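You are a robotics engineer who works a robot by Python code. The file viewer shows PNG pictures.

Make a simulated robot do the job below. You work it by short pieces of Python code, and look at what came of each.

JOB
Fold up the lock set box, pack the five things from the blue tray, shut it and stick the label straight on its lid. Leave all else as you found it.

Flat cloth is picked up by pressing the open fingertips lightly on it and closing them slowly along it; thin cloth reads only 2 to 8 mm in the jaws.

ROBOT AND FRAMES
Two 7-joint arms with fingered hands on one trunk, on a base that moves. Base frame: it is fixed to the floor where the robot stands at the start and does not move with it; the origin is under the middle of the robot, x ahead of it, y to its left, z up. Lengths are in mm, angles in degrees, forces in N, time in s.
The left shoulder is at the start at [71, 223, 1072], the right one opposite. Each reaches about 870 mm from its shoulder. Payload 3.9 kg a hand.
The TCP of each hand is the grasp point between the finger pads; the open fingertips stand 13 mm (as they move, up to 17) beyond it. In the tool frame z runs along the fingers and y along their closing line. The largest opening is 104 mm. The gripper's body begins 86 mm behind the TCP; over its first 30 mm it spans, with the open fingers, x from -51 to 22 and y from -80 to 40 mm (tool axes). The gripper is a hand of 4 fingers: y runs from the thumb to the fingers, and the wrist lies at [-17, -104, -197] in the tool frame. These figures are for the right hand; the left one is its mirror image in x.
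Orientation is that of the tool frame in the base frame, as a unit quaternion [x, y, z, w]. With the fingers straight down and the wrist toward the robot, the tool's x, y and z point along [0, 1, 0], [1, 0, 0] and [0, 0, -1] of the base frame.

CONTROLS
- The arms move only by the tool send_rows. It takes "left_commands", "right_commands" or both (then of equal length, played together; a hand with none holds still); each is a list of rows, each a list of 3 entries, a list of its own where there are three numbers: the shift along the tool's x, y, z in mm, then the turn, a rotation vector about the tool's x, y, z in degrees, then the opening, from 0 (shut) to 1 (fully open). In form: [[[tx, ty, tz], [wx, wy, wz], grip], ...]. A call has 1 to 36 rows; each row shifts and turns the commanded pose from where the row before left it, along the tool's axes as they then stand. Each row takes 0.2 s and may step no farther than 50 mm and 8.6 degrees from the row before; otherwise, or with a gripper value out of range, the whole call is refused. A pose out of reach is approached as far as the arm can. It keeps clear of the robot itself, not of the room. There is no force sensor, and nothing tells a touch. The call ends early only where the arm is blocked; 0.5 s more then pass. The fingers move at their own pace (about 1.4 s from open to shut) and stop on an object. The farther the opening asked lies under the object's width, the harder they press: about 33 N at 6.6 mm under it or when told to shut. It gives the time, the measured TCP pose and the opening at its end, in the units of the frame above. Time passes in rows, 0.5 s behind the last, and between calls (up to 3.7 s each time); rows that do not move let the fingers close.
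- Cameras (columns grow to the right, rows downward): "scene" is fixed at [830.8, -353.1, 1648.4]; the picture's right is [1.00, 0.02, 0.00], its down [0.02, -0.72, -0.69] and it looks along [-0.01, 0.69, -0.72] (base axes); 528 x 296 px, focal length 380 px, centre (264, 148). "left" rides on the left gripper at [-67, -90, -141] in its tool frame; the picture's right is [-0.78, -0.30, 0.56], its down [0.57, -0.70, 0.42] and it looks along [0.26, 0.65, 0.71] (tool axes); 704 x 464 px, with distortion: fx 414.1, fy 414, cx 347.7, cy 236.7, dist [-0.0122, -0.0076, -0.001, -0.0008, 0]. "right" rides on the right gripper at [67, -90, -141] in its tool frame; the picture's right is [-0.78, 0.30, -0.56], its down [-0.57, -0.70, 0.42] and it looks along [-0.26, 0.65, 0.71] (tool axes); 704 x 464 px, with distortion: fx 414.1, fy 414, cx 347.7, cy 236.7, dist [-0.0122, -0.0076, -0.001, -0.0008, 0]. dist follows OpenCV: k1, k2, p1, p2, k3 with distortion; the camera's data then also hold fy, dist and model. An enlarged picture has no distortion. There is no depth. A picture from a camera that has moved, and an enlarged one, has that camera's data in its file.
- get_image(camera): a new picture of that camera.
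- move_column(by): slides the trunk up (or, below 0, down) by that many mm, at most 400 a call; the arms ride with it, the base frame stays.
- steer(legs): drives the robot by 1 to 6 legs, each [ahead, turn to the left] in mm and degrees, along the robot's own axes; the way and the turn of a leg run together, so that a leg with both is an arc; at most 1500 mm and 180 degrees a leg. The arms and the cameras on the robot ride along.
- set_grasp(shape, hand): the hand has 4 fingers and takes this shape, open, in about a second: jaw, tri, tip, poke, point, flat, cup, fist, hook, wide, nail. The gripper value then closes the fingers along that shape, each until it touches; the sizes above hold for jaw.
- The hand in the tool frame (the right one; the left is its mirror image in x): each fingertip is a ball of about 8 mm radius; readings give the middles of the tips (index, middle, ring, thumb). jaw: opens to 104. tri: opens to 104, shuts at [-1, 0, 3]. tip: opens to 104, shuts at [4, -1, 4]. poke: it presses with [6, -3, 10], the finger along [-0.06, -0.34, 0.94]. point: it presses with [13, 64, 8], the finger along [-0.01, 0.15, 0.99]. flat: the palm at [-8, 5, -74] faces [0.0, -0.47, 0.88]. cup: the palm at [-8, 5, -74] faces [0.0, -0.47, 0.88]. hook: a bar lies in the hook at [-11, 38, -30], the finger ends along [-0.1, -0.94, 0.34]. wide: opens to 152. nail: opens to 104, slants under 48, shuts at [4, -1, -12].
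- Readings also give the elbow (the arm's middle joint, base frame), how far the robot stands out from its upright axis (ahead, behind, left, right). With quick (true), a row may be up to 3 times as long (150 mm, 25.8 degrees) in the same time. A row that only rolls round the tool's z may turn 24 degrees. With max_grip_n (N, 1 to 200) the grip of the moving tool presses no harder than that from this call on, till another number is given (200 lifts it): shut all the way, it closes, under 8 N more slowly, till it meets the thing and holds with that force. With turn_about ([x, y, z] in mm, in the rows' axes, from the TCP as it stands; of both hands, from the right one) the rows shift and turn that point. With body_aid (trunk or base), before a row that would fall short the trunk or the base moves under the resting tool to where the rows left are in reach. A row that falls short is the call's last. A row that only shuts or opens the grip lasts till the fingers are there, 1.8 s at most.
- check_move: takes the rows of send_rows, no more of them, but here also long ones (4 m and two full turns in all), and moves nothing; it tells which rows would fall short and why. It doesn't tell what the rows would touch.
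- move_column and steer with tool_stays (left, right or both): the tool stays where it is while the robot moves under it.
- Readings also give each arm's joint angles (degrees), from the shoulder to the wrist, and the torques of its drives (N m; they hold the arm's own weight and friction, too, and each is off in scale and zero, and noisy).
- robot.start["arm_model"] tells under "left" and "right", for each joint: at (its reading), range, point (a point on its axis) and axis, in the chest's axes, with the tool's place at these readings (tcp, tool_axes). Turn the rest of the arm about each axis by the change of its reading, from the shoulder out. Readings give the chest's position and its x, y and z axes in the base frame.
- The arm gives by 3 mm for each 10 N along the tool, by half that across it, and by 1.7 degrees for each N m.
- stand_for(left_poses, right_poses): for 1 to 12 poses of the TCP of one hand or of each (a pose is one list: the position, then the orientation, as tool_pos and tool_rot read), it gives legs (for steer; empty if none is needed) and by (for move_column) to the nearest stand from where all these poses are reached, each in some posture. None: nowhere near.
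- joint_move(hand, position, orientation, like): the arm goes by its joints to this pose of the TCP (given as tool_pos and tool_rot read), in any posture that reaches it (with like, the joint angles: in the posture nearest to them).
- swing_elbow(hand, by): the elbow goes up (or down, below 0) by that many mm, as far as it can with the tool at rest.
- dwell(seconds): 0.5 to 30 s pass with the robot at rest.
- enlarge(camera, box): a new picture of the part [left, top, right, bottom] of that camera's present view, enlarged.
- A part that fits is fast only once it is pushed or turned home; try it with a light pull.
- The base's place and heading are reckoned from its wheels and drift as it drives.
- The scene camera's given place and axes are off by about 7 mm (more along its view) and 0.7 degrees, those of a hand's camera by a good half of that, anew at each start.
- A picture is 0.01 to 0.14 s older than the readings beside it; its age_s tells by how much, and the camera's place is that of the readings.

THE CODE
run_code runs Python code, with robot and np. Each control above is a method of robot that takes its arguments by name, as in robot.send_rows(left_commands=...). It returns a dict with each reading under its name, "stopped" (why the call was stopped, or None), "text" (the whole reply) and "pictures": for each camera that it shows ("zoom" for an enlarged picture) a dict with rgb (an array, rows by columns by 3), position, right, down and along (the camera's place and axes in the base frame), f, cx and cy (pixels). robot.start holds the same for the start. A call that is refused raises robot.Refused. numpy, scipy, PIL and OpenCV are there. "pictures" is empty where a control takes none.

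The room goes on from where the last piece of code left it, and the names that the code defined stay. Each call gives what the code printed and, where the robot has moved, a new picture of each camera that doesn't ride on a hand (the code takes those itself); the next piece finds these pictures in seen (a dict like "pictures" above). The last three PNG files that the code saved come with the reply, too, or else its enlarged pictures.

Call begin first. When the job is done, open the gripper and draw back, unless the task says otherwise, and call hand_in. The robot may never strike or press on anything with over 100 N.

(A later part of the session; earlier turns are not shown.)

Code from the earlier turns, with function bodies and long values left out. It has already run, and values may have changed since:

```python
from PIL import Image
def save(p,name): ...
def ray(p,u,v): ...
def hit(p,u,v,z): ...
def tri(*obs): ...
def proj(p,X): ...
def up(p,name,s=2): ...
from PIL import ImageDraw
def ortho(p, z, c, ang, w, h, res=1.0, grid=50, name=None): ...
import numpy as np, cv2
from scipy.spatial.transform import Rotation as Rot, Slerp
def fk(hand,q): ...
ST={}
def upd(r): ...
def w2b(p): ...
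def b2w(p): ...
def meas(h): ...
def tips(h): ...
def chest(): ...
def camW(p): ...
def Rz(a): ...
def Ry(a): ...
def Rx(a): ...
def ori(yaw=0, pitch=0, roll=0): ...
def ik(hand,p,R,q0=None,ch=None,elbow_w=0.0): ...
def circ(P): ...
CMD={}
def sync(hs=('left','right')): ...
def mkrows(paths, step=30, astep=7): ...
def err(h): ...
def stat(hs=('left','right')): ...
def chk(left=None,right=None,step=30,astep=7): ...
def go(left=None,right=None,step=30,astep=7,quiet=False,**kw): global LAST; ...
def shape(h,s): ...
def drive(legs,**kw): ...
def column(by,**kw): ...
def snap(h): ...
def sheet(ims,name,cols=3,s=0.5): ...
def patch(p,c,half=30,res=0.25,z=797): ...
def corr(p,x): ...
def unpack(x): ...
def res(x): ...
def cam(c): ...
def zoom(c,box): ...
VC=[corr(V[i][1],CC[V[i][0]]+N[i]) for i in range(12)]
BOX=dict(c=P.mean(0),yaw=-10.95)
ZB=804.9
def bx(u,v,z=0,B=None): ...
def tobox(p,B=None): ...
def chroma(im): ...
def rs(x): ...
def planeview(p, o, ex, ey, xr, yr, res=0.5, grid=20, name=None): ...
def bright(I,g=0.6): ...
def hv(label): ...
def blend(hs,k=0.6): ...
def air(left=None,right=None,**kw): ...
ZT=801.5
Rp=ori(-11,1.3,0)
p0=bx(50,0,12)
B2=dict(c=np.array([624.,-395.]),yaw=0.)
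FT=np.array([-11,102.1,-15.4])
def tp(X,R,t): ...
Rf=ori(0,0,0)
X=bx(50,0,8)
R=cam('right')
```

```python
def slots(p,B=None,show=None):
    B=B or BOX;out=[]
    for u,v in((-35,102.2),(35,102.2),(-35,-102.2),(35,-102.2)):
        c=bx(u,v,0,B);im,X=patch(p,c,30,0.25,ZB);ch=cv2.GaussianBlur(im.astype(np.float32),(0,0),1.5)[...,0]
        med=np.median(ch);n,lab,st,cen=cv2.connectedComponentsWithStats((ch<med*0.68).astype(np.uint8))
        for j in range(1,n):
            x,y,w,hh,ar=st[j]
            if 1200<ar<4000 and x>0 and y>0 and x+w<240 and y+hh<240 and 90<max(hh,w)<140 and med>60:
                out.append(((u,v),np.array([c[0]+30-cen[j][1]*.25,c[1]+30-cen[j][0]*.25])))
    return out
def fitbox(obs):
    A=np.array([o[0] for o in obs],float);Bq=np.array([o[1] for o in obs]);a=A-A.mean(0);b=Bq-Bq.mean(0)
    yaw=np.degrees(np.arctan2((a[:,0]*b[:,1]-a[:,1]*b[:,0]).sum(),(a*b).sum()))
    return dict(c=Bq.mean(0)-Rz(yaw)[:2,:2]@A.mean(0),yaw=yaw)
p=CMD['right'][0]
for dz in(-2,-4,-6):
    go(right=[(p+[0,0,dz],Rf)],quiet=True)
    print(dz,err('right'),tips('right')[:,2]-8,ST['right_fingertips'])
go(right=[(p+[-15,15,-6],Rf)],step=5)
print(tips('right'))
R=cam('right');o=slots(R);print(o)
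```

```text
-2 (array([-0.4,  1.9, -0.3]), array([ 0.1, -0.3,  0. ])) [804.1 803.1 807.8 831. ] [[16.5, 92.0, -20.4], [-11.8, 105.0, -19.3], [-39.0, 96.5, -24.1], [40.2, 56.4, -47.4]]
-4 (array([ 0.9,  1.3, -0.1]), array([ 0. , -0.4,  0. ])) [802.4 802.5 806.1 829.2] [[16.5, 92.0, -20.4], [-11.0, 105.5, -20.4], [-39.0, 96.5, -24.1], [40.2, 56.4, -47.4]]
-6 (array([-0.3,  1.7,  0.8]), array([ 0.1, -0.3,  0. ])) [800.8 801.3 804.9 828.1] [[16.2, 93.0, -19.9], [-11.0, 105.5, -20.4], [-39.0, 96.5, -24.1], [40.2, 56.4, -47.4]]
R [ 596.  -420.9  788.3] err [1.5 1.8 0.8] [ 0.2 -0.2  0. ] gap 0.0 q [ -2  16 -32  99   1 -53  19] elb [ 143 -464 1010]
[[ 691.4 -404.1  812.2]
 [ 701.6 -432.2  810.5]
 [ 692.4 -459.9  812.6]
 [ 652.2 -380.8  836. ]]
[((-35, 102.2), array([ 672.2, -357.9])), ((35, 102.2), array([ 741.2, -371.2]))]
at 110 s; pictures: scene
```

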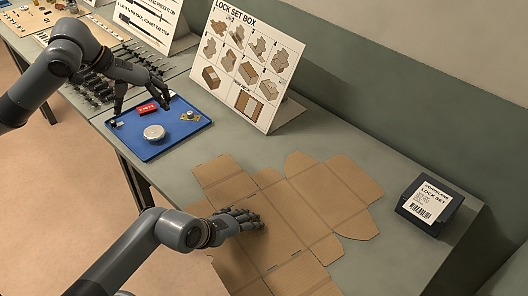

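```python
lib3=r'''
def T4(R=np.eye(3),t=(0,0,0)):
    M=np.eye(4);M[:3,:3]=R;M[:3,3]=t;return M
def hinge(pt,ax,ang):
    R=Rot.from_rotvec(np.array(ax,float)*np.radians(ang)).as_matrix();pt=np.array(pt,float);return T4(R,pt-R@pt)
HZ=-1.5
PAN={'base':(None,None,None,[(-66.5,-110),(-66.5,110),(66,110),(66,-110)]),
 'fw':('base',(-66.5,0,HZ),(0,1,0),[(-66.5,106),(-150,106),(-150,-106),(-66.5,-106)]),
 'bw':('base',(66,0,HZ),(0,-1,0),[(66,106),(150,106),(150,-106),(66,-106)]),
 'lid':('bw',(150,0,HZ),(0,-1,0),[(150,97),(278,97),(278,-97),(150,-97)]),
 'tuck':('lid',(278,0,HZ),(0,-1,0),[(278,92),(338,92),(350,86),(355,75),(355,-75),(350,-86),(338,-92),(278,-92)])}
for n,s in(('L',1),('R',-1)):
    PAN['ef'+n]=('fw',(0,s*106,HZ),(s,0,0),[(-70,s*106),(-70,s*164),(-74,s*168),(-132,s*168),(-146,s*143),(-148,s*106)])
    PAN['eb'+n]=('bw',(0,s*106,HZ),(s,0,0),[(69.5,s*106),(69.5,s*164),(73,s*168),(132,s*168),(145,s*143),(147,s*106)])
    PAN['d'+n]=('lid',(0,s*97,HZ),(s,0,0),[(152,s*97),(158,s*120),(177,s*147),(207,s*172),(248,s*172),(272,s*97)])
    PAN['s'+n]=('base',(0,s*110,HZ),(s,0,0),[(-68,s*110),(-68,s*192),(68,s*192),(68,s*110)])
    PAN['t'+n]=('s'+n,(0,s*192,HZ),(s,0,0),[(-64,s*192),(-64,s*200),(64,s*200),(64,s*192)])
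    PAN['i'+n]=('t'+n,(0,s*200,HZ),(s,0,0),[(-64,s*200),(-61.5,s*280),(61.5,s*280),(64,s*200)])
ANG={k:0. for k in PAN}
def panT(name,A=None,B=None):
    A=A or ANG;B=B or BOX
    par,pt,ax,_=PAN[name]
    if par is None: return T4(Rz(B['yaw']),[*B['c'],ZB])
    return panT(par,A,B)@hinge(pt,ax,A[name])
def pp(name,u,v,z=0,B=None,**ang):
    A=dict(ANG);A.update(ang);return (panT(name,A,B)@np.array([u,v,z,1.]))[:3]
def overlay(p,name=None,s=2,B=None,only=None,gam=0.8,**ang):
    I=Image.fromarray(p['rgb']);I=bright(I.resize((int(I.width*s),int(I.height*s)),Image.LANCZOS),gam);d=ImageDraw.Draw(I,'RGBA')
    for k,(_,_,_,poly) in PAN.items():
        if only is not None and k not in only: continue
        P3=np.array([pp(k,u,v,-1.5,B,**ang) for u,v in poly+poly[:1]])
        if (((P3-p['position'])@p['along'])<20).any(): continue
        uv=(proj(p,P3)+0.5)*s-0.5
        if np.abs(uv).max()>6000: continue
        d.line([tuple(x) for x in uv],fill=(0,255,255,170),width=1)
    if name:I.save(name)
    return I
def zat(c,X,half,ref=None):
    ref=ref or cam(c);uv=proj(ref,X)[0];H,W=ref['rgb'].shape[:2]
    hw=half*ref['f']/((np.array(X)-ref['position'])@ref['along']);hh=min(hw*H/W,H/2);hw=min(hw,W/2)
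    cx=min(max(uv[0],hw),W-hw);cy=min(max(uv[1],hh),H-hh)
    return zoom(c,[cx-hw,cy-hh,cx+hw,cy+hh])
def fitang(name,p,u,v,px,py,z=-1.5,joint=None,B=None):
    joint=joint or name
    a=np.arange(-40,200,0.25);e=[np.linalg.norm(proj(p,pp(name,u,v,z,B,**{joint:x}))[0]-[px,py]) for x in a];i=int(np.argmin(e));return a[i],round(e[i],1)
def bori(yaw=0,pitch=0,roll=0): return ori(BOX['yaw']+yaw,pitch,roll)
'''
open('lib3.py','w').write(lib3); exec(lib3)
air(right=[(CMD['right'][0]+[0,0,60],None)],quiet=True)
FT=np.array([-11.3,103.5,-17.5])
Rf=bori(15,25,0)
def fwtip(th,r=62,v=-35,off=9.5): return pp('fw',-66.5-r,v,-1.5-off,fw=th)
Rl=bori(-55,0,0)
path=[(tp(bx(-190,-35,70),Rf,FT),Rf),(tp(bx(-190,-35,-20),Rf,FT),Rf),(tp(fwtip(0)+[0,0,-8],Rf,FT),Rf)]+[(tp(fwtip(t),Rf,FT),Rf) for t in range(0,121,15)]
print(chk(right=path));print(chk(left=[(bx(40,40,100),Rl,0.1),(bx(40,40,10),Rl)]))
print(ik('right',*path[1]))
```

```text
every row is in reach
right fingertips at the last pose, as now bent (base frame): [[766.0, 133.0, 865.0], [794.0, 123.0, 864.0], [810.0, 98.0, 865.0], [718.0, 113.0, 869.0]]
every row is in reach
left fingertips at the last pose, as now bent (base frame): [[872.0, 200.0, 810.0], [880.0, 221.0, 809.0], [888.0, 244.0, 813.0], [764.0, 252.0, 812.0]]
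(array([-37.8,  25.5, -26.2, 101.3,   5.1,   5.4,   1.8]), 0.001623188753828888, array([ -41.7, -439.7, 1070.1]))
at 111 s; pictures: scene
```

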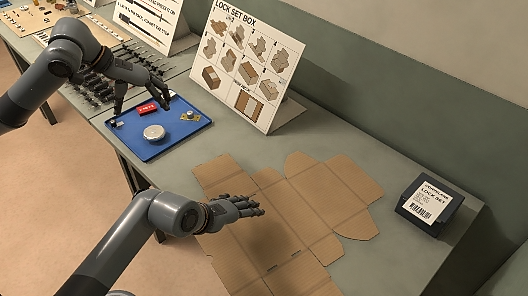

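```python
air(right=[(tp(bx(-150,-60,120),Rf,FT),Rf)],left=[([640,-150,1000],None)],quiet=True)
column(-80,tool_stays='both')
air(right=[(tp(bx(-190,-35,70),Rf,FT),Rf)],left=[(bx(40,45,100),Rl,0.1)])
air(right=[path[1]],left=[(bx(40,45,25),Rl)])
print(tips('left')[:,2]-8, tobox(tips('right')))
go(left=[(bx(40,45,8),Rl)],right=[path[2]],step=10)
print(tips('left')[:,2]-8, tobox(tips('right')))
overlay(cam('right'),'a.png',1)
```

```text
chest [ 149.2 -163.5 1212.2] None
L [ 734.6 -427.1  904.3] err [-0.7  0.5 -0.6] [0.4 0.  0.3] gap 11.8 q [ 47  12 -40  79  38 -68   4] elb [ 514  -40 1033]
R [ 406.  -455.5  815.3] err [-1.4  1.7  0. ] [ 0.2  0.1 -0.2] gap 0.0 q [-52  35 -21 136   1 -13  10] elb [-100 -454 1057]
L [ 736.3 -426.7  828.3] err [ 1.   0.9 -1.6] [ 0.2  0.2 -0.1] gap 9.2 q [ 46  12 -47  72  39 -57   3] elb [ 508  -36 1027]
R [ 407.2 -456.   725.1] err [-0.2  1.2 -0.2] [0.2 0.1 0.3] gap 0.0 q [-45  30 -24 119   2  -3   6] elb [ -72 -447 1022]
[815.8 816.  820.  817.5] [[-207.2   -9.1  -18. ]
 [-189.1  -32.3  -17.8]
 [-191.8  -62.7  -17.4]
 [-257.3    1.5  -12.9]]
L [ 734.8 -428.9  816.4] err [-0.6 -1.3  3.5] [-0.3  0.3 -0.1] gap 10.8 q [ 47  13 -51  70  42 -53   4] elb [ 513  -35 1028]
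R [ 468.1 -469.   724.7] err [ 0.4 -0.1 -1.6] [-0.  -0.1 -0. ] gap 0.0 q [-34  28 -24 115   4 -10   8] elb [ -33 -459  986]
[804.  804.2 808.  805.4] [[-144.9  -10.4  -18.4]
 [-127.8  -34.1  -18.1]
 [-129.8  -64.1  -17.4]
 [-194.9    0.5  -13.4]]
at 120 s; pictures: scene, a.png
```

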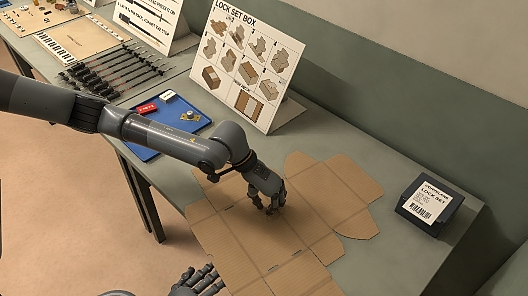

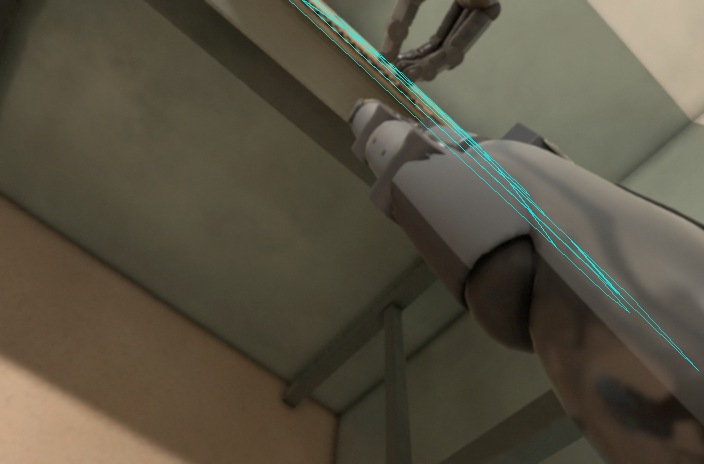

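```python
go(right=[(tp(fwtip(t),Rf,FT),Rf) for t in range(0,91,10)],step=12)
print(tobox(tips('right')))
Z=zat('scene',bx(-40,0,40),220);overlay(Z,'a.png',2,fw=90)
go(right=[(tp(fwtip(t),Rf,FT),Rf) for t in range(80,29,-10)],step=12)
Z=zat('scene',bx(-40,0,40),220);overlay(Z,'b.png',2,fw=60)
```

```text
R [ 516.2 -480.   804.3] err [-3.  -1.1 -1.5] [ 0.3  0.  -0.4] gap 0.0 q [-28  31 -22 124   7 -25  11] elb [  -3 -486  980]
[[ -95.2  -12.8   61.2]
 [ -79.4  -37.1   58. ]
 [ -79.2  -65.9   62.7]
 [-145.1   -1.7   66.4]]
R [ 470.6 -469.1  766.9] err [-0.6  0.5  0.3] [ 0.  -0.3  0.1] gap 0.0 q [-36  30 -23 122   5 -15   8] elb [ -39 -469  995]
at 125 s; pictures: scene, a.png, b.png
```

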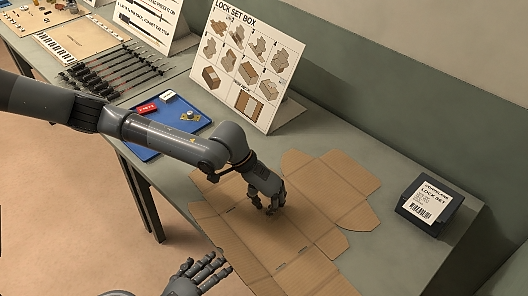

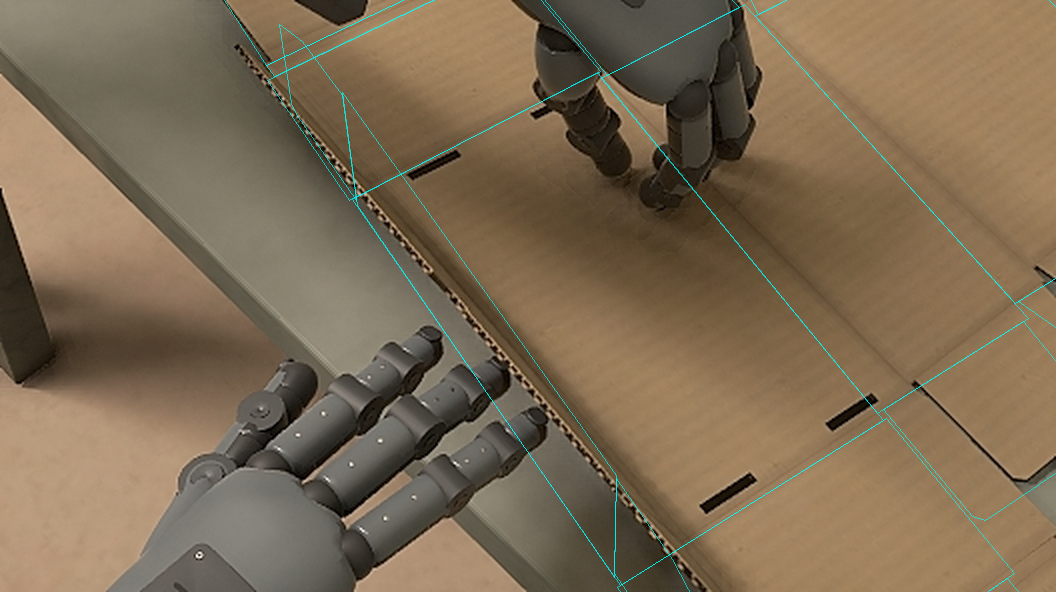

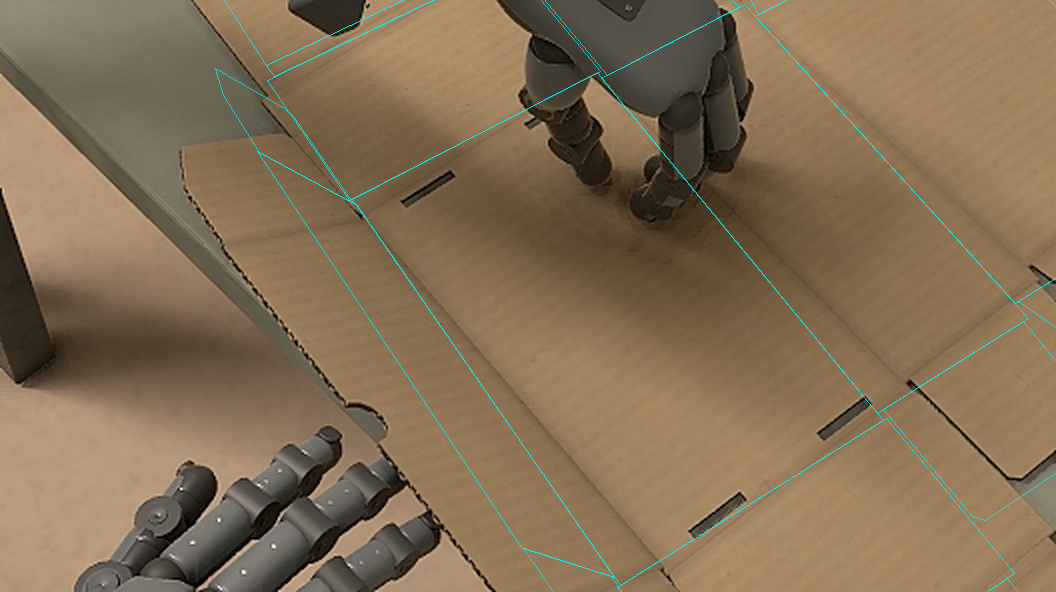

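```python
stat(['left']);print(ST['left_fingertips'],tobox(tips('left')))
air(right=[(CMD['right'][0]+[-45,0,0],None),(CMD['right'][0]+[-45,-40,130],None)])
air(left=[(CMD['left'][0]+[0,0,60],None),(CMD['left'][0]+[-30,120,130],None)])
Z=zat('scene',bx(-40,0,40),220);o=slots(Z);print(o);BOX=fitbox(o);print(BOX)
overlay(Z,'a.png',2,fw=20)
L=cam('left');overlay(L,'b.png',1.5,fw=20)
```

```text
L [ 733.  -428.8  816.4] err [-2.3 -1.2  3.5] [-0.2  0.3  0. ] gap 11.1 q [ 47  13 -51  70  42 -53   4] elb [ 511  -36 1029]
[[-7.9, 13.6, 4.5], [11.7, 13.1, 4.2], [31.1, 14.3, 0.2], [1.0, -16.6, 3.3]] [[39.3 27.7  7.1]
 [55.  39.4  7.2]
 [71.6 49.5 11.1]
 [29.2 57.5  8.2]]
R [ 431. -510.  896.] err [ 4.8 -0.4 -0.6] [-0.  -0.2  0.1] gap 0.0 q [-50  53  -7 144   6 -17  28] elb [ -85 -540 1103]
L [ 704.6 -303.6  941.5] err [-0.7  4.  -1.4] [-0.1  0.1 -0. ] gap 11.1 q [ 36  35 -38 110  48 -73   9] elb [ 510   91 1036]
[((-35, 102.2), array([ 671.4, -363.7])), ((35, 102.2), array([ 740.3, -370.7]))]
{'c': array([ 695.6, -468.9]), 'yaw': np.float64(-5.757068719216319)}
at 129 s; pictures: scene, a.png, b.png
```

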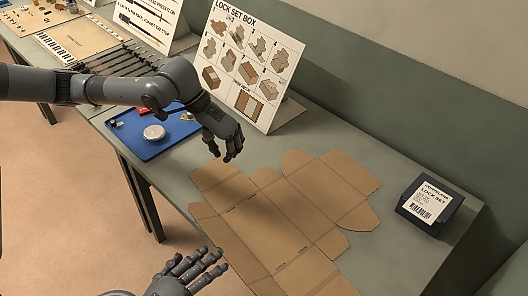

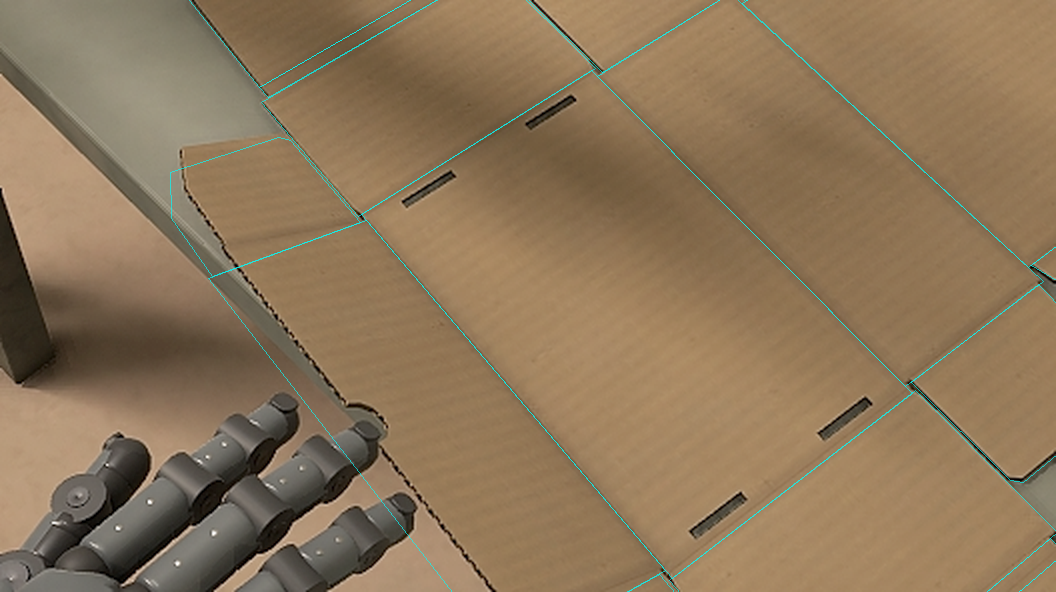

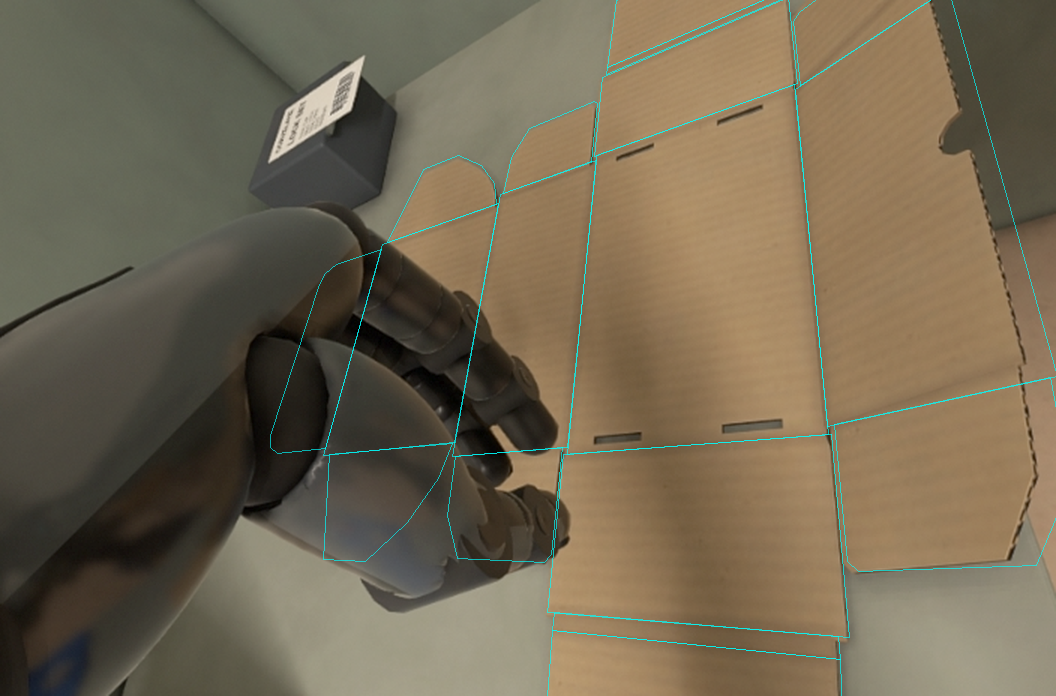

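```python
print(fitang('fw',Z,-150,106,222/2,247/2), fitang('fw',L,-150,106,1022/1.5,364/1.5))
r=robot.dwell(seconds=10);upd(r)
Z=zat('scene',bx(-40,0,40),220);overlay(Z,'a.png',2,fw=38)
```

```text
(np.float64(32.5), np.float64(1.3)) (np.float64(34.5), np.float64(5.1))
at 139 s; pictures: scene, a.png
```

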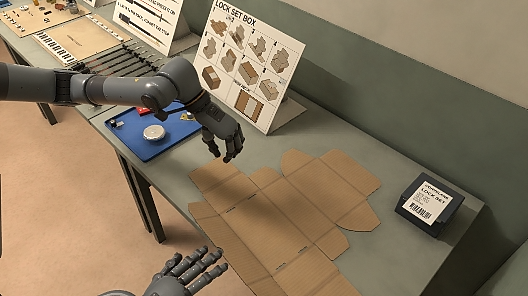

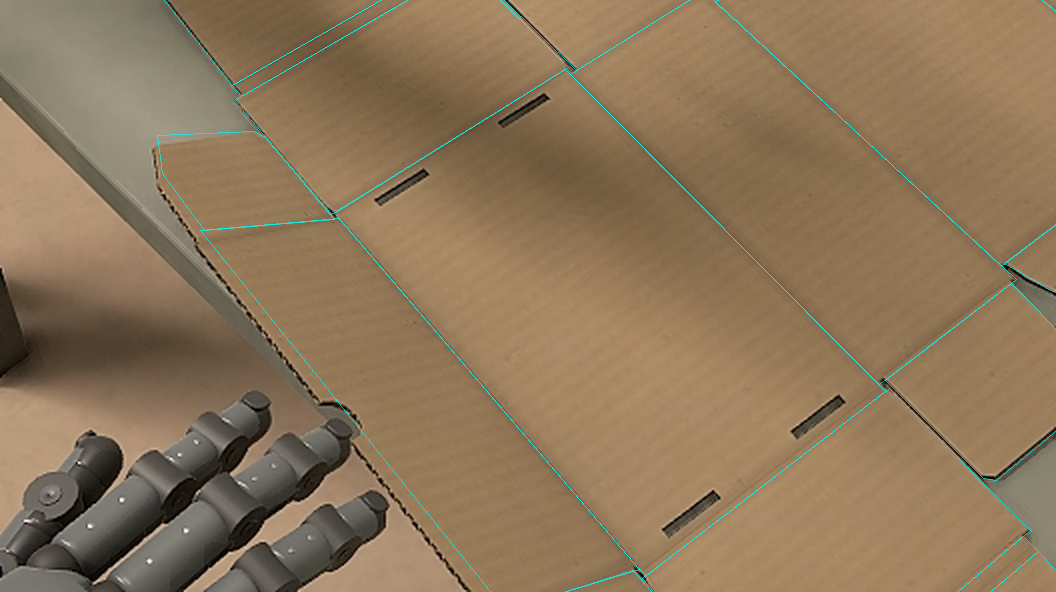

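```python
ANG['fw']=33
Rl=bori(-78,1.3,0);Rf=bori(12,20,0)
print(chk(left=[(bx(-8,50,110),Rl,0.9),(bx(-8,50,6),Rl)])[:200])
path=[(tp(bx(-185,30,90),Rf,FT),Rf),(tp(bx(-180,30,15),Rf,FT),Rf),(tp(fwtip(24,62,30),Rf,FT),Rf)]
print(chk(right=path)[:200])
air(left=[(bx(-8,50,120),Rl,0.9),(bx(-8,50,25),Rl)],right=path[:2])
go(left=[(bx(-8,50,5),Rl)],right=path[2:],step=10)
print(tobox(tips('left')),tobox(tips('right')))
```

```text
every row is in reach
left fingertips at the last pose, as now bent (base frame): [[788.0, 196.0, 807.0], [800.0, 211.0, 807.0], [813.0, 226.0, 810.0], [772.0, 219.0, 808.0]]
every row is in reach
right fingertips at the last pose, as now bent (base frame): [[673.0, 127.0, 824.0], [702.0, 119.0, 824.0], [718.0, 94.0, 824.0], [626.0, 106.0, 832.0]]
L [ 690.1 -421.8  830.6] err [-2.6 -3.4  0.7] [-0.   0.1  0. ] gap 92.7 q [ 45  18 -50  80  53 -57 -13] elb [ 518   -9 1027]
R [ 426.2 -418.5  769.1] err [-1.4  1.2  1. ] [ 0.1  0.1 -0.2] gap 0.0 q [-42  34 -30 127 -12 -18  22] elb [ -64 -463 1021]
L [ 694.4 -419.1  814.8] err [ 1.7 -0.7  4.9] [-0.4 -0.4  0.1] gap 91.2 q [ 44  17 -51  78  54 -55 -15] elb [ 512  -10 1026]
R [ 477.4 -424.9  768. ] err [-2.9  0.1 -0.1] [-0.   0.2  0.3] gap 0.0 q [-31  34 -31 123  -8 -24  22] elb [ -22 -488  992]
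[[ -6.5  -7.    7.4]
 [ 15.6  -1.5   7.3]
 [ 38.3   3.6  10.6]
 [-18.4 104.    6.1]] [[-145.1   55.8   17.7]
 [-128.9   32.    18.1]
 [-132.7    1.6   18.5]
 [-193.9   69.1   26.8]]
at 144 s; pictures: scene
```

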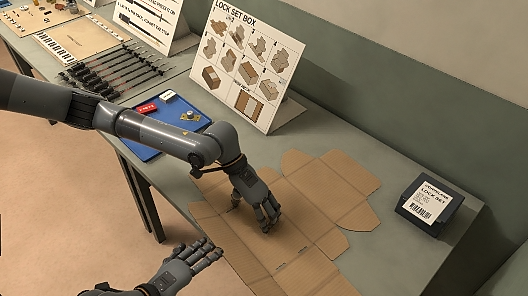

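```python
go(right=[(tp(fwtip(t,62,30),Rf,FT),Rf) for t in range(35,106,10)],step=12)
print(tobox(tips('right')),tobox(tips('left')))
Z=zat('scene',bx(-40,0,40),200);overlay(Z,'a.png',2,fw=105)
go(right=[(tp(fwtip(t,62,30),Rf,FT),Rf) for t in range(95,44,-10)],step=12)
Z2=zat('scene',bx(-40,0,40),200);overlay(Z2,'b.png',2,fw=70)
```

```text
R [ 546.1 -432.   814.5] err [-1.2 -0.2  0.6] [ 0.  -0.   0.4] gap 0.0 q [-17  36 -32 124  -2 -35  25] elb [  42 -524  974]
[[ -76.3   55.7   64.5]
 [ -60.8   31.    60.5]
 [ -62.5    1.6   64.5]
 [-125.2   68.9   73.5]] [[ -6.1  -7.1   7.2]
 [ 17.   -3.    6.8]
 [ 38.7   3.4  10.5]
 [-16.9 100.6   6.5]]
R [ 487.9 -427.3  789.7] err [-2.3 -1.3  1. ] [ 0.1 -0.   0.3] gap 0.0 q [-29  36 -31 126  -7 -27  24] elb [ -11 -504  993]
at 148 s; pictures: scene, a.png, b.png
```

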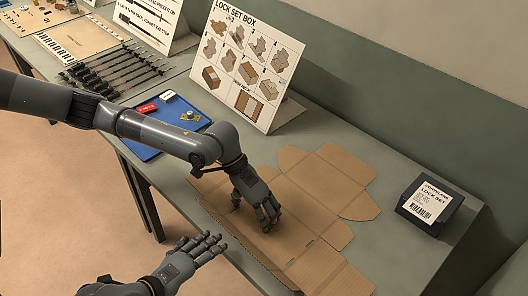

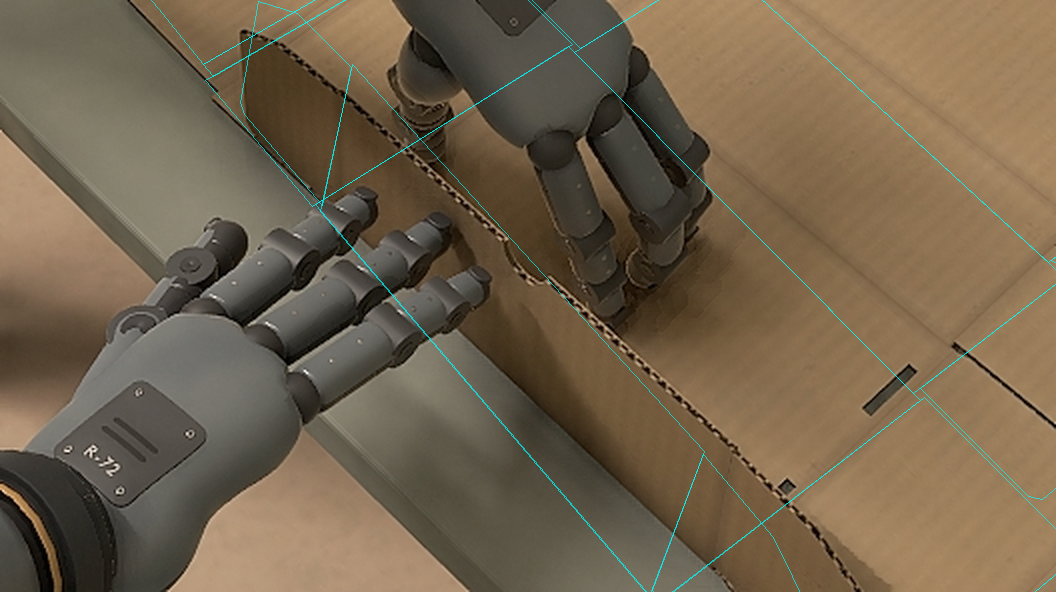

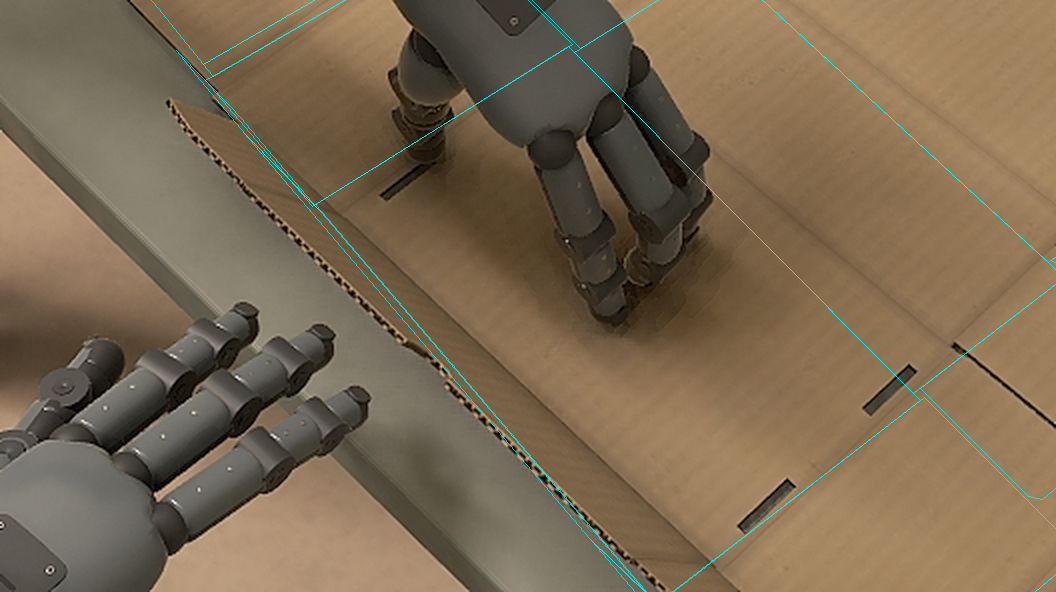

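```python
print(ST['left_fingertips']);stat(['left'])
air(left=[(CMD['left'][0]+[0,0,100],None),(CMD['left'][0]+[-10,120,140],None)],quiet=True)
BOX=dict(c=np.array([715.,-470]),yaw=2)
Z=zat('scene',bx(-20,0,40),220);L=cam('left');o=slots(Z)+slots(L);print(o);BOX=fitbox(o);print(BOX)
overlay(Z,'a.png',2,fw=60);overlay(L,'b.png',1.5,fw=60)
```

```text
[[-12.1, 55.1, 4.1], [10.6, 54.6, 4.4], [33.9, 54.2, 1.1], [0.0, -52.6, 3.2]]
L [ 694.6 -421.6  814.9] err [ 2.  -3.2  5. ] [ 0.  -0.4 -0.2] gap 89.6 q [ 44  17 -51  77  54 -55 -15] elb [ 515  -12 1027]
[((-35, 102.2), array([ 675.8, -369.9])), ((35, 102.2), array([ 745.6, -370.1])), ((-35, -102.2), array([ 674.5, -573.2])), ((35, -102.2), array([ 744.7, -573.5])), ((-35, 102.2), array([ 676. , -370.4])), ((35, 102.2), array([ 745.1, -370.3])), ((-35, -102.2), array([ 674.5, -573.5])), ((35, -102.2), array([ 745.1, -573.1]))]
{'c': array([ 710.2, -471.8]), 'yaw': np.float64(-0.23569710021116053)}
at 150 s; pictures: scene, a.png, b.png
```

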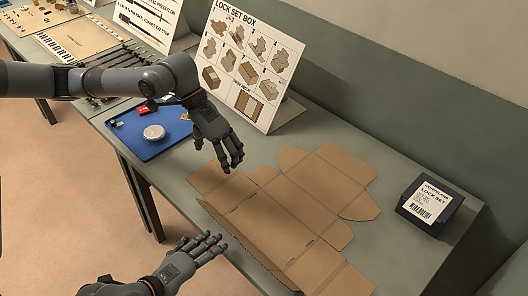

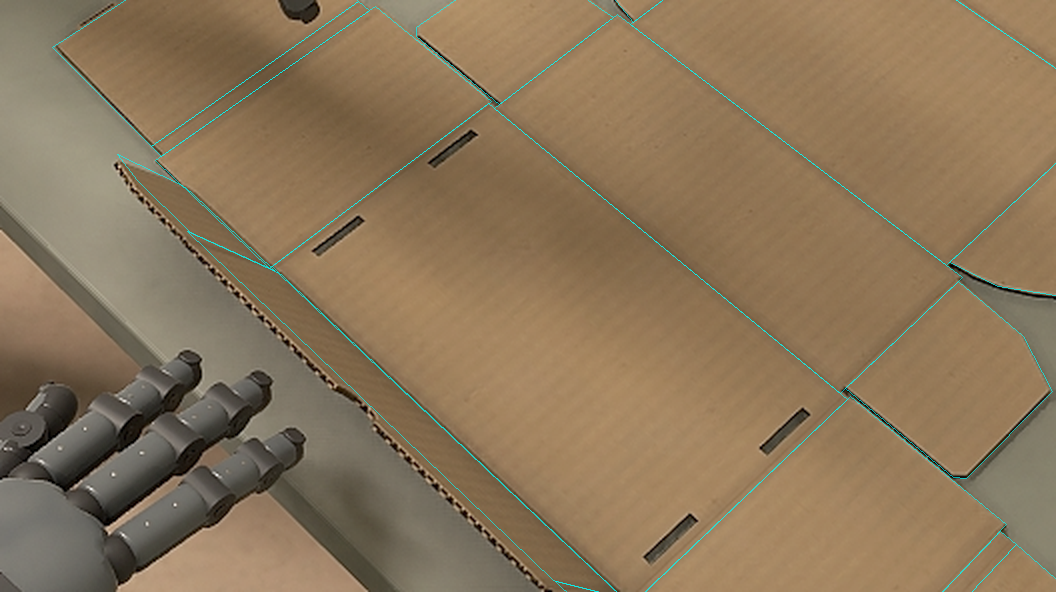

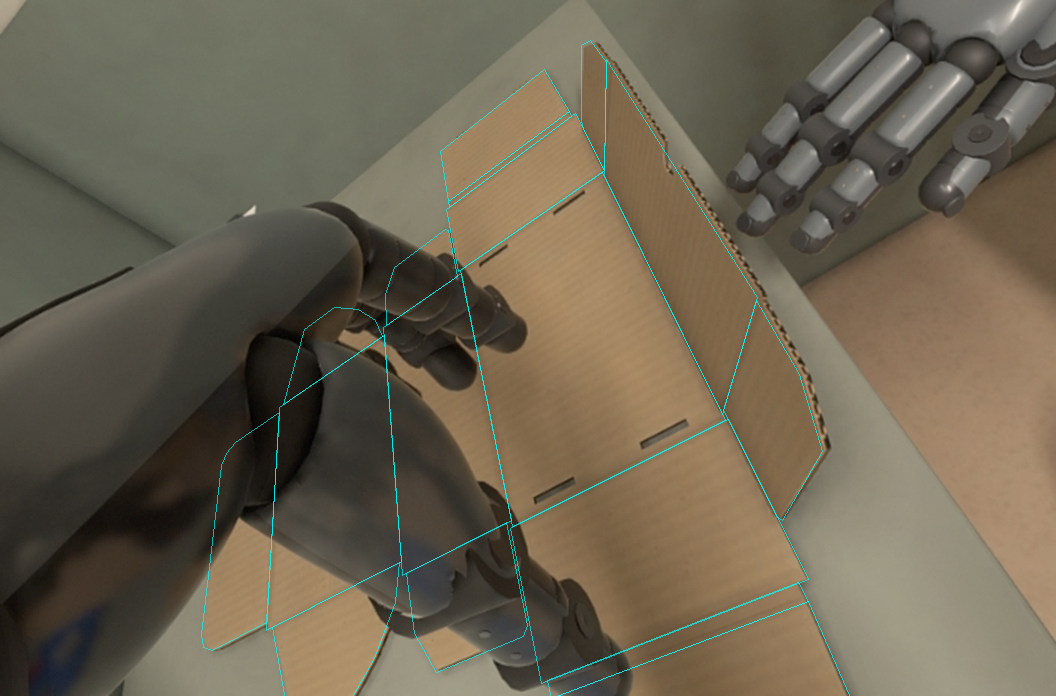

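```python
lib4=r'''
def _seg(a,b,r0,r1=None,n=None):
    a=np.array(a,float);b=np.array(b,float);r1=r0 if r1 is None else r1;n=n or max(2,int(np.linalg.norm(b-a)/7)+1)
    return [np.r_[a+(b-a)*t,r0+(r1-r0)*t] for t in np.linspace(0,1,n)]
def handsph(h,sh,g=1.0):
    P={}
    P['palm']=sum([_seg((x*0.6-5,-48,-120),(x,30,-80),15,12) for x in(10,-11,-33)],[])
    P['flange']=_seg((-17,-62,-141),(-17,-80,-165),35)
    P['wrist']=[np.array([-17,-104,-197,52.])]
    P['cam']=[np.array([70,-97,-149,22.])]+_seg((10,-85,-160),(70,-97,-149),7)
    def fin(pts,rs=(10,10,9,8)): return sum([_seg(pts[i],pts[i+1],rs[i],rs[i+1]) for i in range(len(pts)-1)],[])
    def I(vals): return np.array([np.interp(g,[0,.2,.5,1],[v[k] for v in vals]) for k in(0,1)])
    curl=lambda x:fin([(x,32,-78),(x,28,-33),(x,0,-34),(x,-5,-50)])
    if sh in('jaw','tip','tri'):
        pip=I([(21,-31),(36,-30),(47,-32),(50,-33)]);dip=I([(12,-8),(28,-6),(43,-6),(57,-10)]);ty=np.interp(g,[0,.2,1],[5,18.4,60])
        for n,x0,x1,dz,ex in(('index',11,7+5*g,0,0),('middle',-11,-11,0,7),('ring',-33,-30-5*g,-3.5,0)):
            P[n]=fin([(x0,32,-78+dz),(x0,pip[0]+ex,pip[1]+dz),(x1,dip[0]+ex*.5,dip[1]+dz),(x1,ty,4+dz)])
        if sh=='tip': P['middle']=curl(-11)
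        if sh in('tip','tri'): P['ring']=curl(-31)
        a=I([(-28,-47),(-38,-47),(-44,-49),(-42,-49)]);b=I([(-16,-17),(-29,-17),(-43,-17),(-54,-18)])
        P['thumb']=fin([(8,-28,-97),(6,(a[0]-28)/2,-73),(4,*a),(2,*b),(0,-ty-.5,2)],(13,15,11,9.5,8))
    elif sh=='flat':
        for n,k,t in(('index',(11,32,-78),(16,92.5,-20)),('middle',(-11,34,-78),(-11.3,103.5,-17.5)),('ring',(-33,30,-80),(-38.5,94,-21))):
            P[n]=_seg(k,t,10.5,8)
        P['thumb']=_seg((12,-28,-97),(30,10,-72),14,11)+_seg((30,10,-72),(44,54,-45),11,8)
    elif sh=='point':
        P['index']=fin([(11,32,-78),(12,56,-36),(13,64,-12),(13.2,64,0)]);P['middle']=curl(-11);P['ring']=curl(-31)
        P['thumb']=fin([(8,-28,-97),(12,-20,-73),(16,-11,-48),(18,17,-26),(20,33,-28)],(13,15,11,9.5,8))
    elif sh=='poke':
        P['index']=fin([(11,32,-78),(9,18,-32),(7,3,-11),(6,-5,1.2)]);P['middle']=curl(-11);P['ring']=curl(-31)
        P['thumb']=fin([(8,-28,-97),(10,-33,-73),(13,-38,-48),(15,-14,-21),(16.7,1,-34)],(13,15,11,9.5,8))
    P={k:np.array(v) for k,v in P.items()}
    if h=='left':
        for v in P.values(): v[:,0]*=-1
    return P
def _pd(Q,poly):
    poly=np.array(poly,float);a=poly;b=np.roll(poly,-1,0);q=Q[:,None,:2]
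    t=np.clip(((q-a)*(b-a)).sum(-1)/((b-a)**2).sum(-1),0,1);d=np.linalg.norm(q-(a+t[...,None]*(b-a)),axis=-1).min(1)
    with np.errstate(all='ignore'):
        cr=((a[:,1]>q[...,1])!=(b[:,1]>q[...,1]))&(q[...,0]<(b[:,0]-a[:,0])*(q[...,1]-a[:,1])/(b[:,1]-a[:,1])+a[:,0])
    d[cr.sum(1)%2==1]=0
    return np.hypot(d,Q[:,2]+1.5)-1.5
def world_sph(h,sh,g,p,R): return {k:np.c_[v[:,:3]@R.T+p,v[:,3]] for k,v in handsph(h,sh,g).items()}
def clear(h,sh,g,p,R,lim=10,B=None,Tm=None,**ang):
    A=dict(ANG);A.update(ang);S=world_sph(h,sh,g,np.array(p,float),R);out=[]
    for k,(_,_,_,poly) in PAN.items():
        T=panT(k,A,B)
        if Tm is not None: T=Tm@T
        Ti=np.linalg.inv(T)
        for n,v in S.items():
            d=(_pd(v[:,:3]@Ti[:3,:3].T+Ti[:3,3],poly)-v[:,3]).min()
            if d<lim: out.append((round(float(d)),n,k))
    for n,v in S.items():
        da=np.maximum(577-v[:,0],0);dz=np.maximum(v[:,2]-ZT,0)+np.maximum(ZT-28-v[:,2],0);d=(np.hypot(da,dz)-v[:,3]).min()
        if d<lim: out.append((round(float(d)),n,'table'))
    return ' '.join(f'{n}-{k}:{d}' for d,n,k in sorted(out)[:8])
def hh(l,r):
    A=np.vstack(list(world_sph('left',*l).values()));Bq=np.vstack(list(world_sph('right',*r).values()))
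    return round(float((np.linalg.norm(A[:,None,:3]-Bq[None,:,:3],axis=-1)-A[:,None,3]-Bq[None,:,3]).min()))
def carry(pose,B0,B1):
    T=T4(Rz(B1['yaw']),[*B1['c'],0])@np.linalg.inv(T4(Rz(B0['yaw']),[*B0['c'],0]))
    return (T[:3,:3]@pose[0]+T[:3,3],T[:3,:3]@pose[1])
def carrypath(pose,B0,B1,n=6):
    return [carry(pose,B0,dict(c=B0['c']+(np.array(B1['c'])-B0['c'])*t,yaw=B0['yaw']+(B1['yaw']-B0['yaw'])*t)) for t in np.linspace(0,1,n+1)[1:]]
'''
open('lib4.py','w').write(lib4); exec(lib4)
ZT=801.5;ANG['fw']=58
air(right=[(CMD['right'][0]+[-10,-30,90],None)],quiet=True)
shape('right','jaw')
Rg=bori(0,30,0);Xg=pp('fw',-66.5-58,-25,-1.5)
pg=tp(Xg,Rg,[0,0,3]);pre=pg-Rg[:,2]*50
print(clear('right','jaw',0.4,pg,Rg),'|',clear('right','jaw',0.4,pre,Rg))
air(right=[(pre+[0,0,40],Rg,0.45),(pre,Rg)]);air(right=[(pg,Rg)])
go(right=[(None,None,0)],max_grip_n=20)
print(ST['right_fingertips'])
overlay(cam('left'),'a.png',1.5)
```

```text
| 
R [ 584.9 -496.   897.3] err [-1.4  0.3 -1.2] [-0.3  0.  -0.1] gap 45.1 q [-15  37 -23 127  -1 -34  30] elb [  51 -539  976]
R [ 611.2 -496.2  856.6] err [-0.1  0.2  1.4] [-0.3  0.  -0.1] gap 46.8 q [-11  32 -25 117  -3 -29  29] elb [  73 -522  959]
R [ 610.9 -496.4  856.6] err [-0.4 -0.1  0.6] [-0.2  0.1  0. ] gap 0.1 q [-11  32 -25 117  -3 -29  29] elb [  73 -522  959]
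[[7.2, 5.9, 2.8], [-10.4, 5.4, 4.2], [-30.3, 6.1, 1.1], [-0.4, -9.2, 2.8]]
at 157 s; pictures: scene, a.png
```

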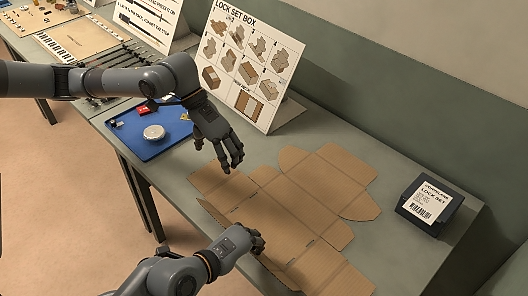

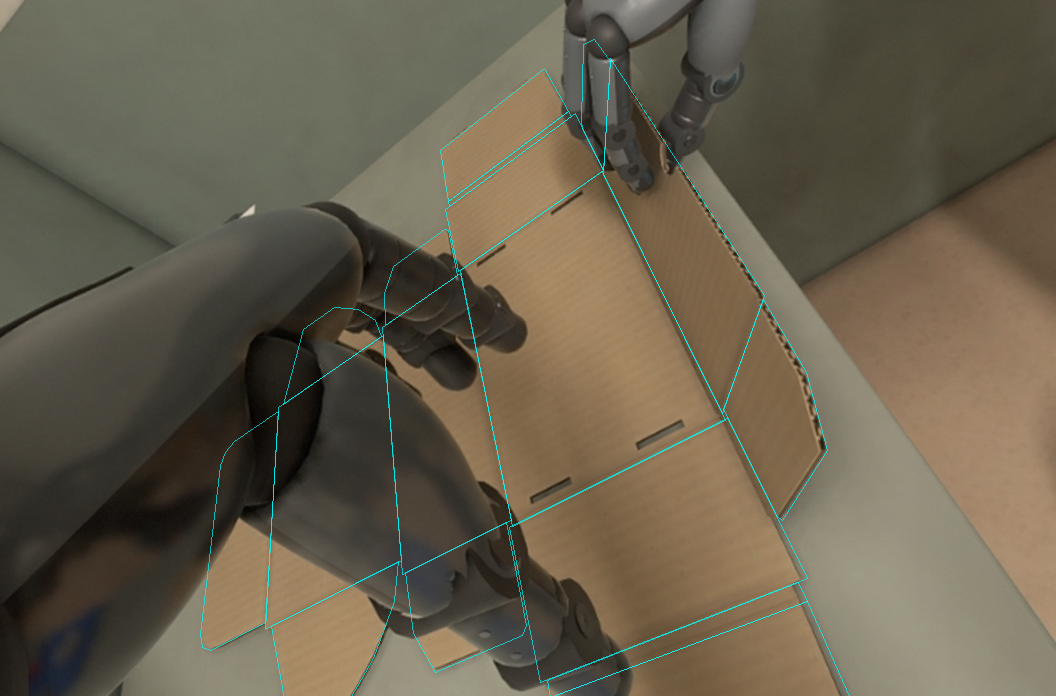

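```python
B2=dict(c=np.array([612.,-392.]),yaw=0.)
air(left=[([640,-250,1000],ori(-50,0,0))],quiet=True)
go(right=carrypath((CMD['right'][0]+[0,0,1.5],CMD['right'][1]),BOX,B2),step=12)
go(right=[(None,None,0.45)],quiet=True)
p,Rg=CMD['right'];air(right=[(p-Rg[:,2]*50+[0,0,10],None)])
BOX=B2
def locate(cs=('scene',),half=200):
    global BOX
    o=[];ps={}
    for c in cs:
        ps[c]=zat('scene',bx(0,0,20),half) if c=='scene' else cam(c)
        o+=slots(ps[c])
    if len({x[0] for x in o})>=2: BOX=fitbox(o)
    print('n',len(o),BOX['c'],round(BOX['yaw'],1),'res',[round(float(np.linalg.norm(bx(*a)[:2]-b)),1) for a,b in o]);return ps
ps=locate(('scene','left'));overlay(ps['left'],'a.png',1.5)
```

```text
R [ 514.9 -416.8  858. ] err [1.7 0.1 0.5] [ 0.3 -0.   0.3] gap 0.1 q [-33  25 -30 131 -20 -26  27] elb [ -22 -441  977]
R [ 489.8 -415.5  909.1] err [ 1.6  1.2 -1.7] [0.3 0.1 0.1] gap 45.2 q [-36  30 -30 142 -19 -32  28] elb [ -41 -462  996]
n 5 [ 616.7 -403.5] -6.1 res [1.2, 1.2, 1.3, 1.8, 0.7]
at 164 s; pictures: scene, a.png
```

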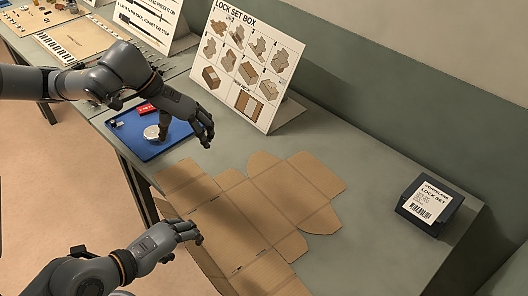

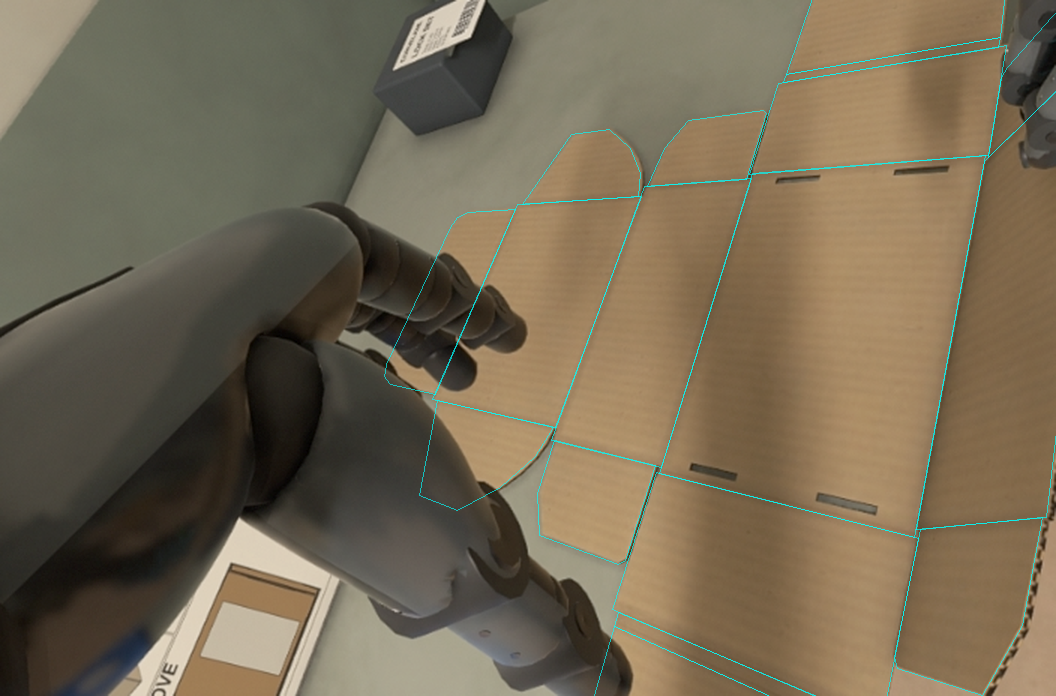

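```python
def tiltT(phi):
    Tb=panT('base');return Tb@hinge((66,0,HZ),(0,1,0),phi)@np.linalg.inv(Tb)
def tilttip(phi,r=120,v=-20,off=9.5): return (tiltT(phi)@np.r_[bx(66-r,v,-1.5-off),1])[:3]
Rl=bori(-90,1.3,0);pl=bx(112,15,12)
Rf=bori(12,22,0)
for phi in(0,30,55,62,68):
    print(phi,'L',clear('left','jaw',0.9,pl,Rl,lim=15,Tm=tiltT(phi),bw=phi).replace('-bw:','*'),'| R',clear('right','flat',1,tp(tilttip(phi),Rf,FT),Rf,Tm=tiltT(phi),bw=phi))
def clearx(*a,skip=(),**k): return [s for s in clear(*a,**k).split() if not any(x in s for x in skip)]
print(chk(left=[(pl+[0,0,120],Rl),(pl-[0,0,10],Rl)])[:300])
path=[(tp(bx(-170,-20,110),Rf,FT),Rf),(tp(bx(-160,-20,40),Rf,FT),Rf),(tp(bx(-120,-20,-20),Rf,FT),Rf),(tp(tilttip(0)+[0,0,-7],Rf,FT),Rf)]
print(chk(right=path+[(tp(tilttip(t),Rf,FT),Rf) for t in(20,40,65)])[:300])
for w in path: print(clear('right','flat',1,*w,lim=20))
```

```text
0 L index*1 middle*1 thumb*1 thumb-table:4 index-table:5 middle-table:5 ring*5 ring-lid:5 | R middle-base:-5 middle-fw:-5 ring-base:-3 ring-fw:-3 index-base:3 index-fw:3 middle-table:8
30 L index*1 middle*1 thumb*1 thumb-table:4 index-table:5 middle-table:5 ring*5 ring-lid:5 | R middle-base:0 middle-fw:2 ring-base:2 ring-fw:3 index-base:10 index-fw:10
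55 L index*1 middle*1 thumb*1 cam-efL:4 thumb-table:4 index-table:5 middle-table:5 ring*5 | R middle-base:0 ring-base:4 middle-fw:5 ring-fw:7
62 L cam-efL:-12 cam-fw:-9 index*1 middle*1 thumb*1 thumb-table:4 index-table:5 middle-table:5 | R middle-base:0 ring-base:4 middle-fw:6 ring-fw:8
68 L cam-efL:-22 cam-fw:-14 index*1 middle*1 thumb*1 thumb-table:4 index-table:5 middle-table:5 | R middle-base:0 ring-base:4 middle-fw:6 ring-fw:8
every row is in reach
left fingertips at the last pose, as now bent (base frame): [[821.0, 201.0, 803.0], [838.0, 216.0, 803.0], [856.0, 231.0, 806.0], [759.0, 293.0, 802.0]]
every row is in reach
right fingertips at the last pose, as now bent (base frame): [[683.0, 121.0, 862.0], [700.0, 108.0, 862.0], [716.0, 95.0, 866.0], [655.0, 69.0, 839.0]]



middle-base:2 middle-fw:2 ring-base:3 ring-fw:3 middle-table:8 index-base:9 index-fw:9 ring-table:15
at 164 s; pictures: scene
```

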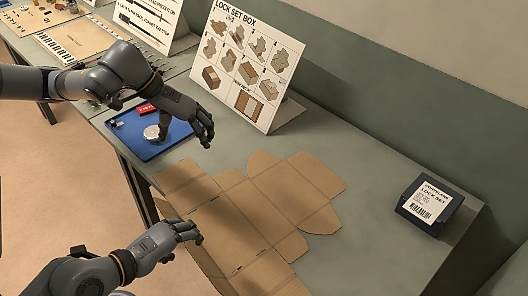

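```python
Rl=bori(-104,1.3,0);pl=bx(116,42,12)
for phi in(55,60,65): print(phi,clearx('left','jaw',0.9,pl,Rl,lim=25,Tm=tiltT(phi),bw=phi,skip=('-bw','table','-lid')))
t=chk(left=[(pl+[0,0,120],Rl),(pl-[0,0,10],Rl)]);print(t[:200])
shape('right','flat')
vv=20
path=[(tp(bx(-175,vv,110),Rf,FT),Rf),(tp(bx(-160,vv,40),Rf,FT),Rf),(tp(bx(-120,vv,-20),Rf,FT),Rf),(tp(tilttip(0,122,vv)+[0,0,-8],Rf,FT),Rf)]
print([clear('right','flat',1,*w,lim=12) for w in path]);print(chk(right=path)[:200])
```

```text
55 ['thumb-ebL:5']
60 ['thumb-ebL:5']
65 ['thumb-ebL:5']
every row is in reach
left fingertips at the last pose, as now bent (base frame): [[794.0, 219.0, 803.0], [814.0, 230.0, 803.0], [835.0, 240.0, 806.0], [756.0, 323.0, 802.0]]
['', '', '', 'middle-base:3 middle-fw:3 ring-base:5 ring-fw:5 middle-table:6 index-base:11 index-fw:11']
every row is in reach
right fingertips at the last pose, as now bent (base frame): [[633.0, 152.0, 782.0], [662.0, 146.0, 786.0], [677.0, 120.0, 782.0], [580.0, 136.0, 793.0]]
at 165 s; pictures: scene
```

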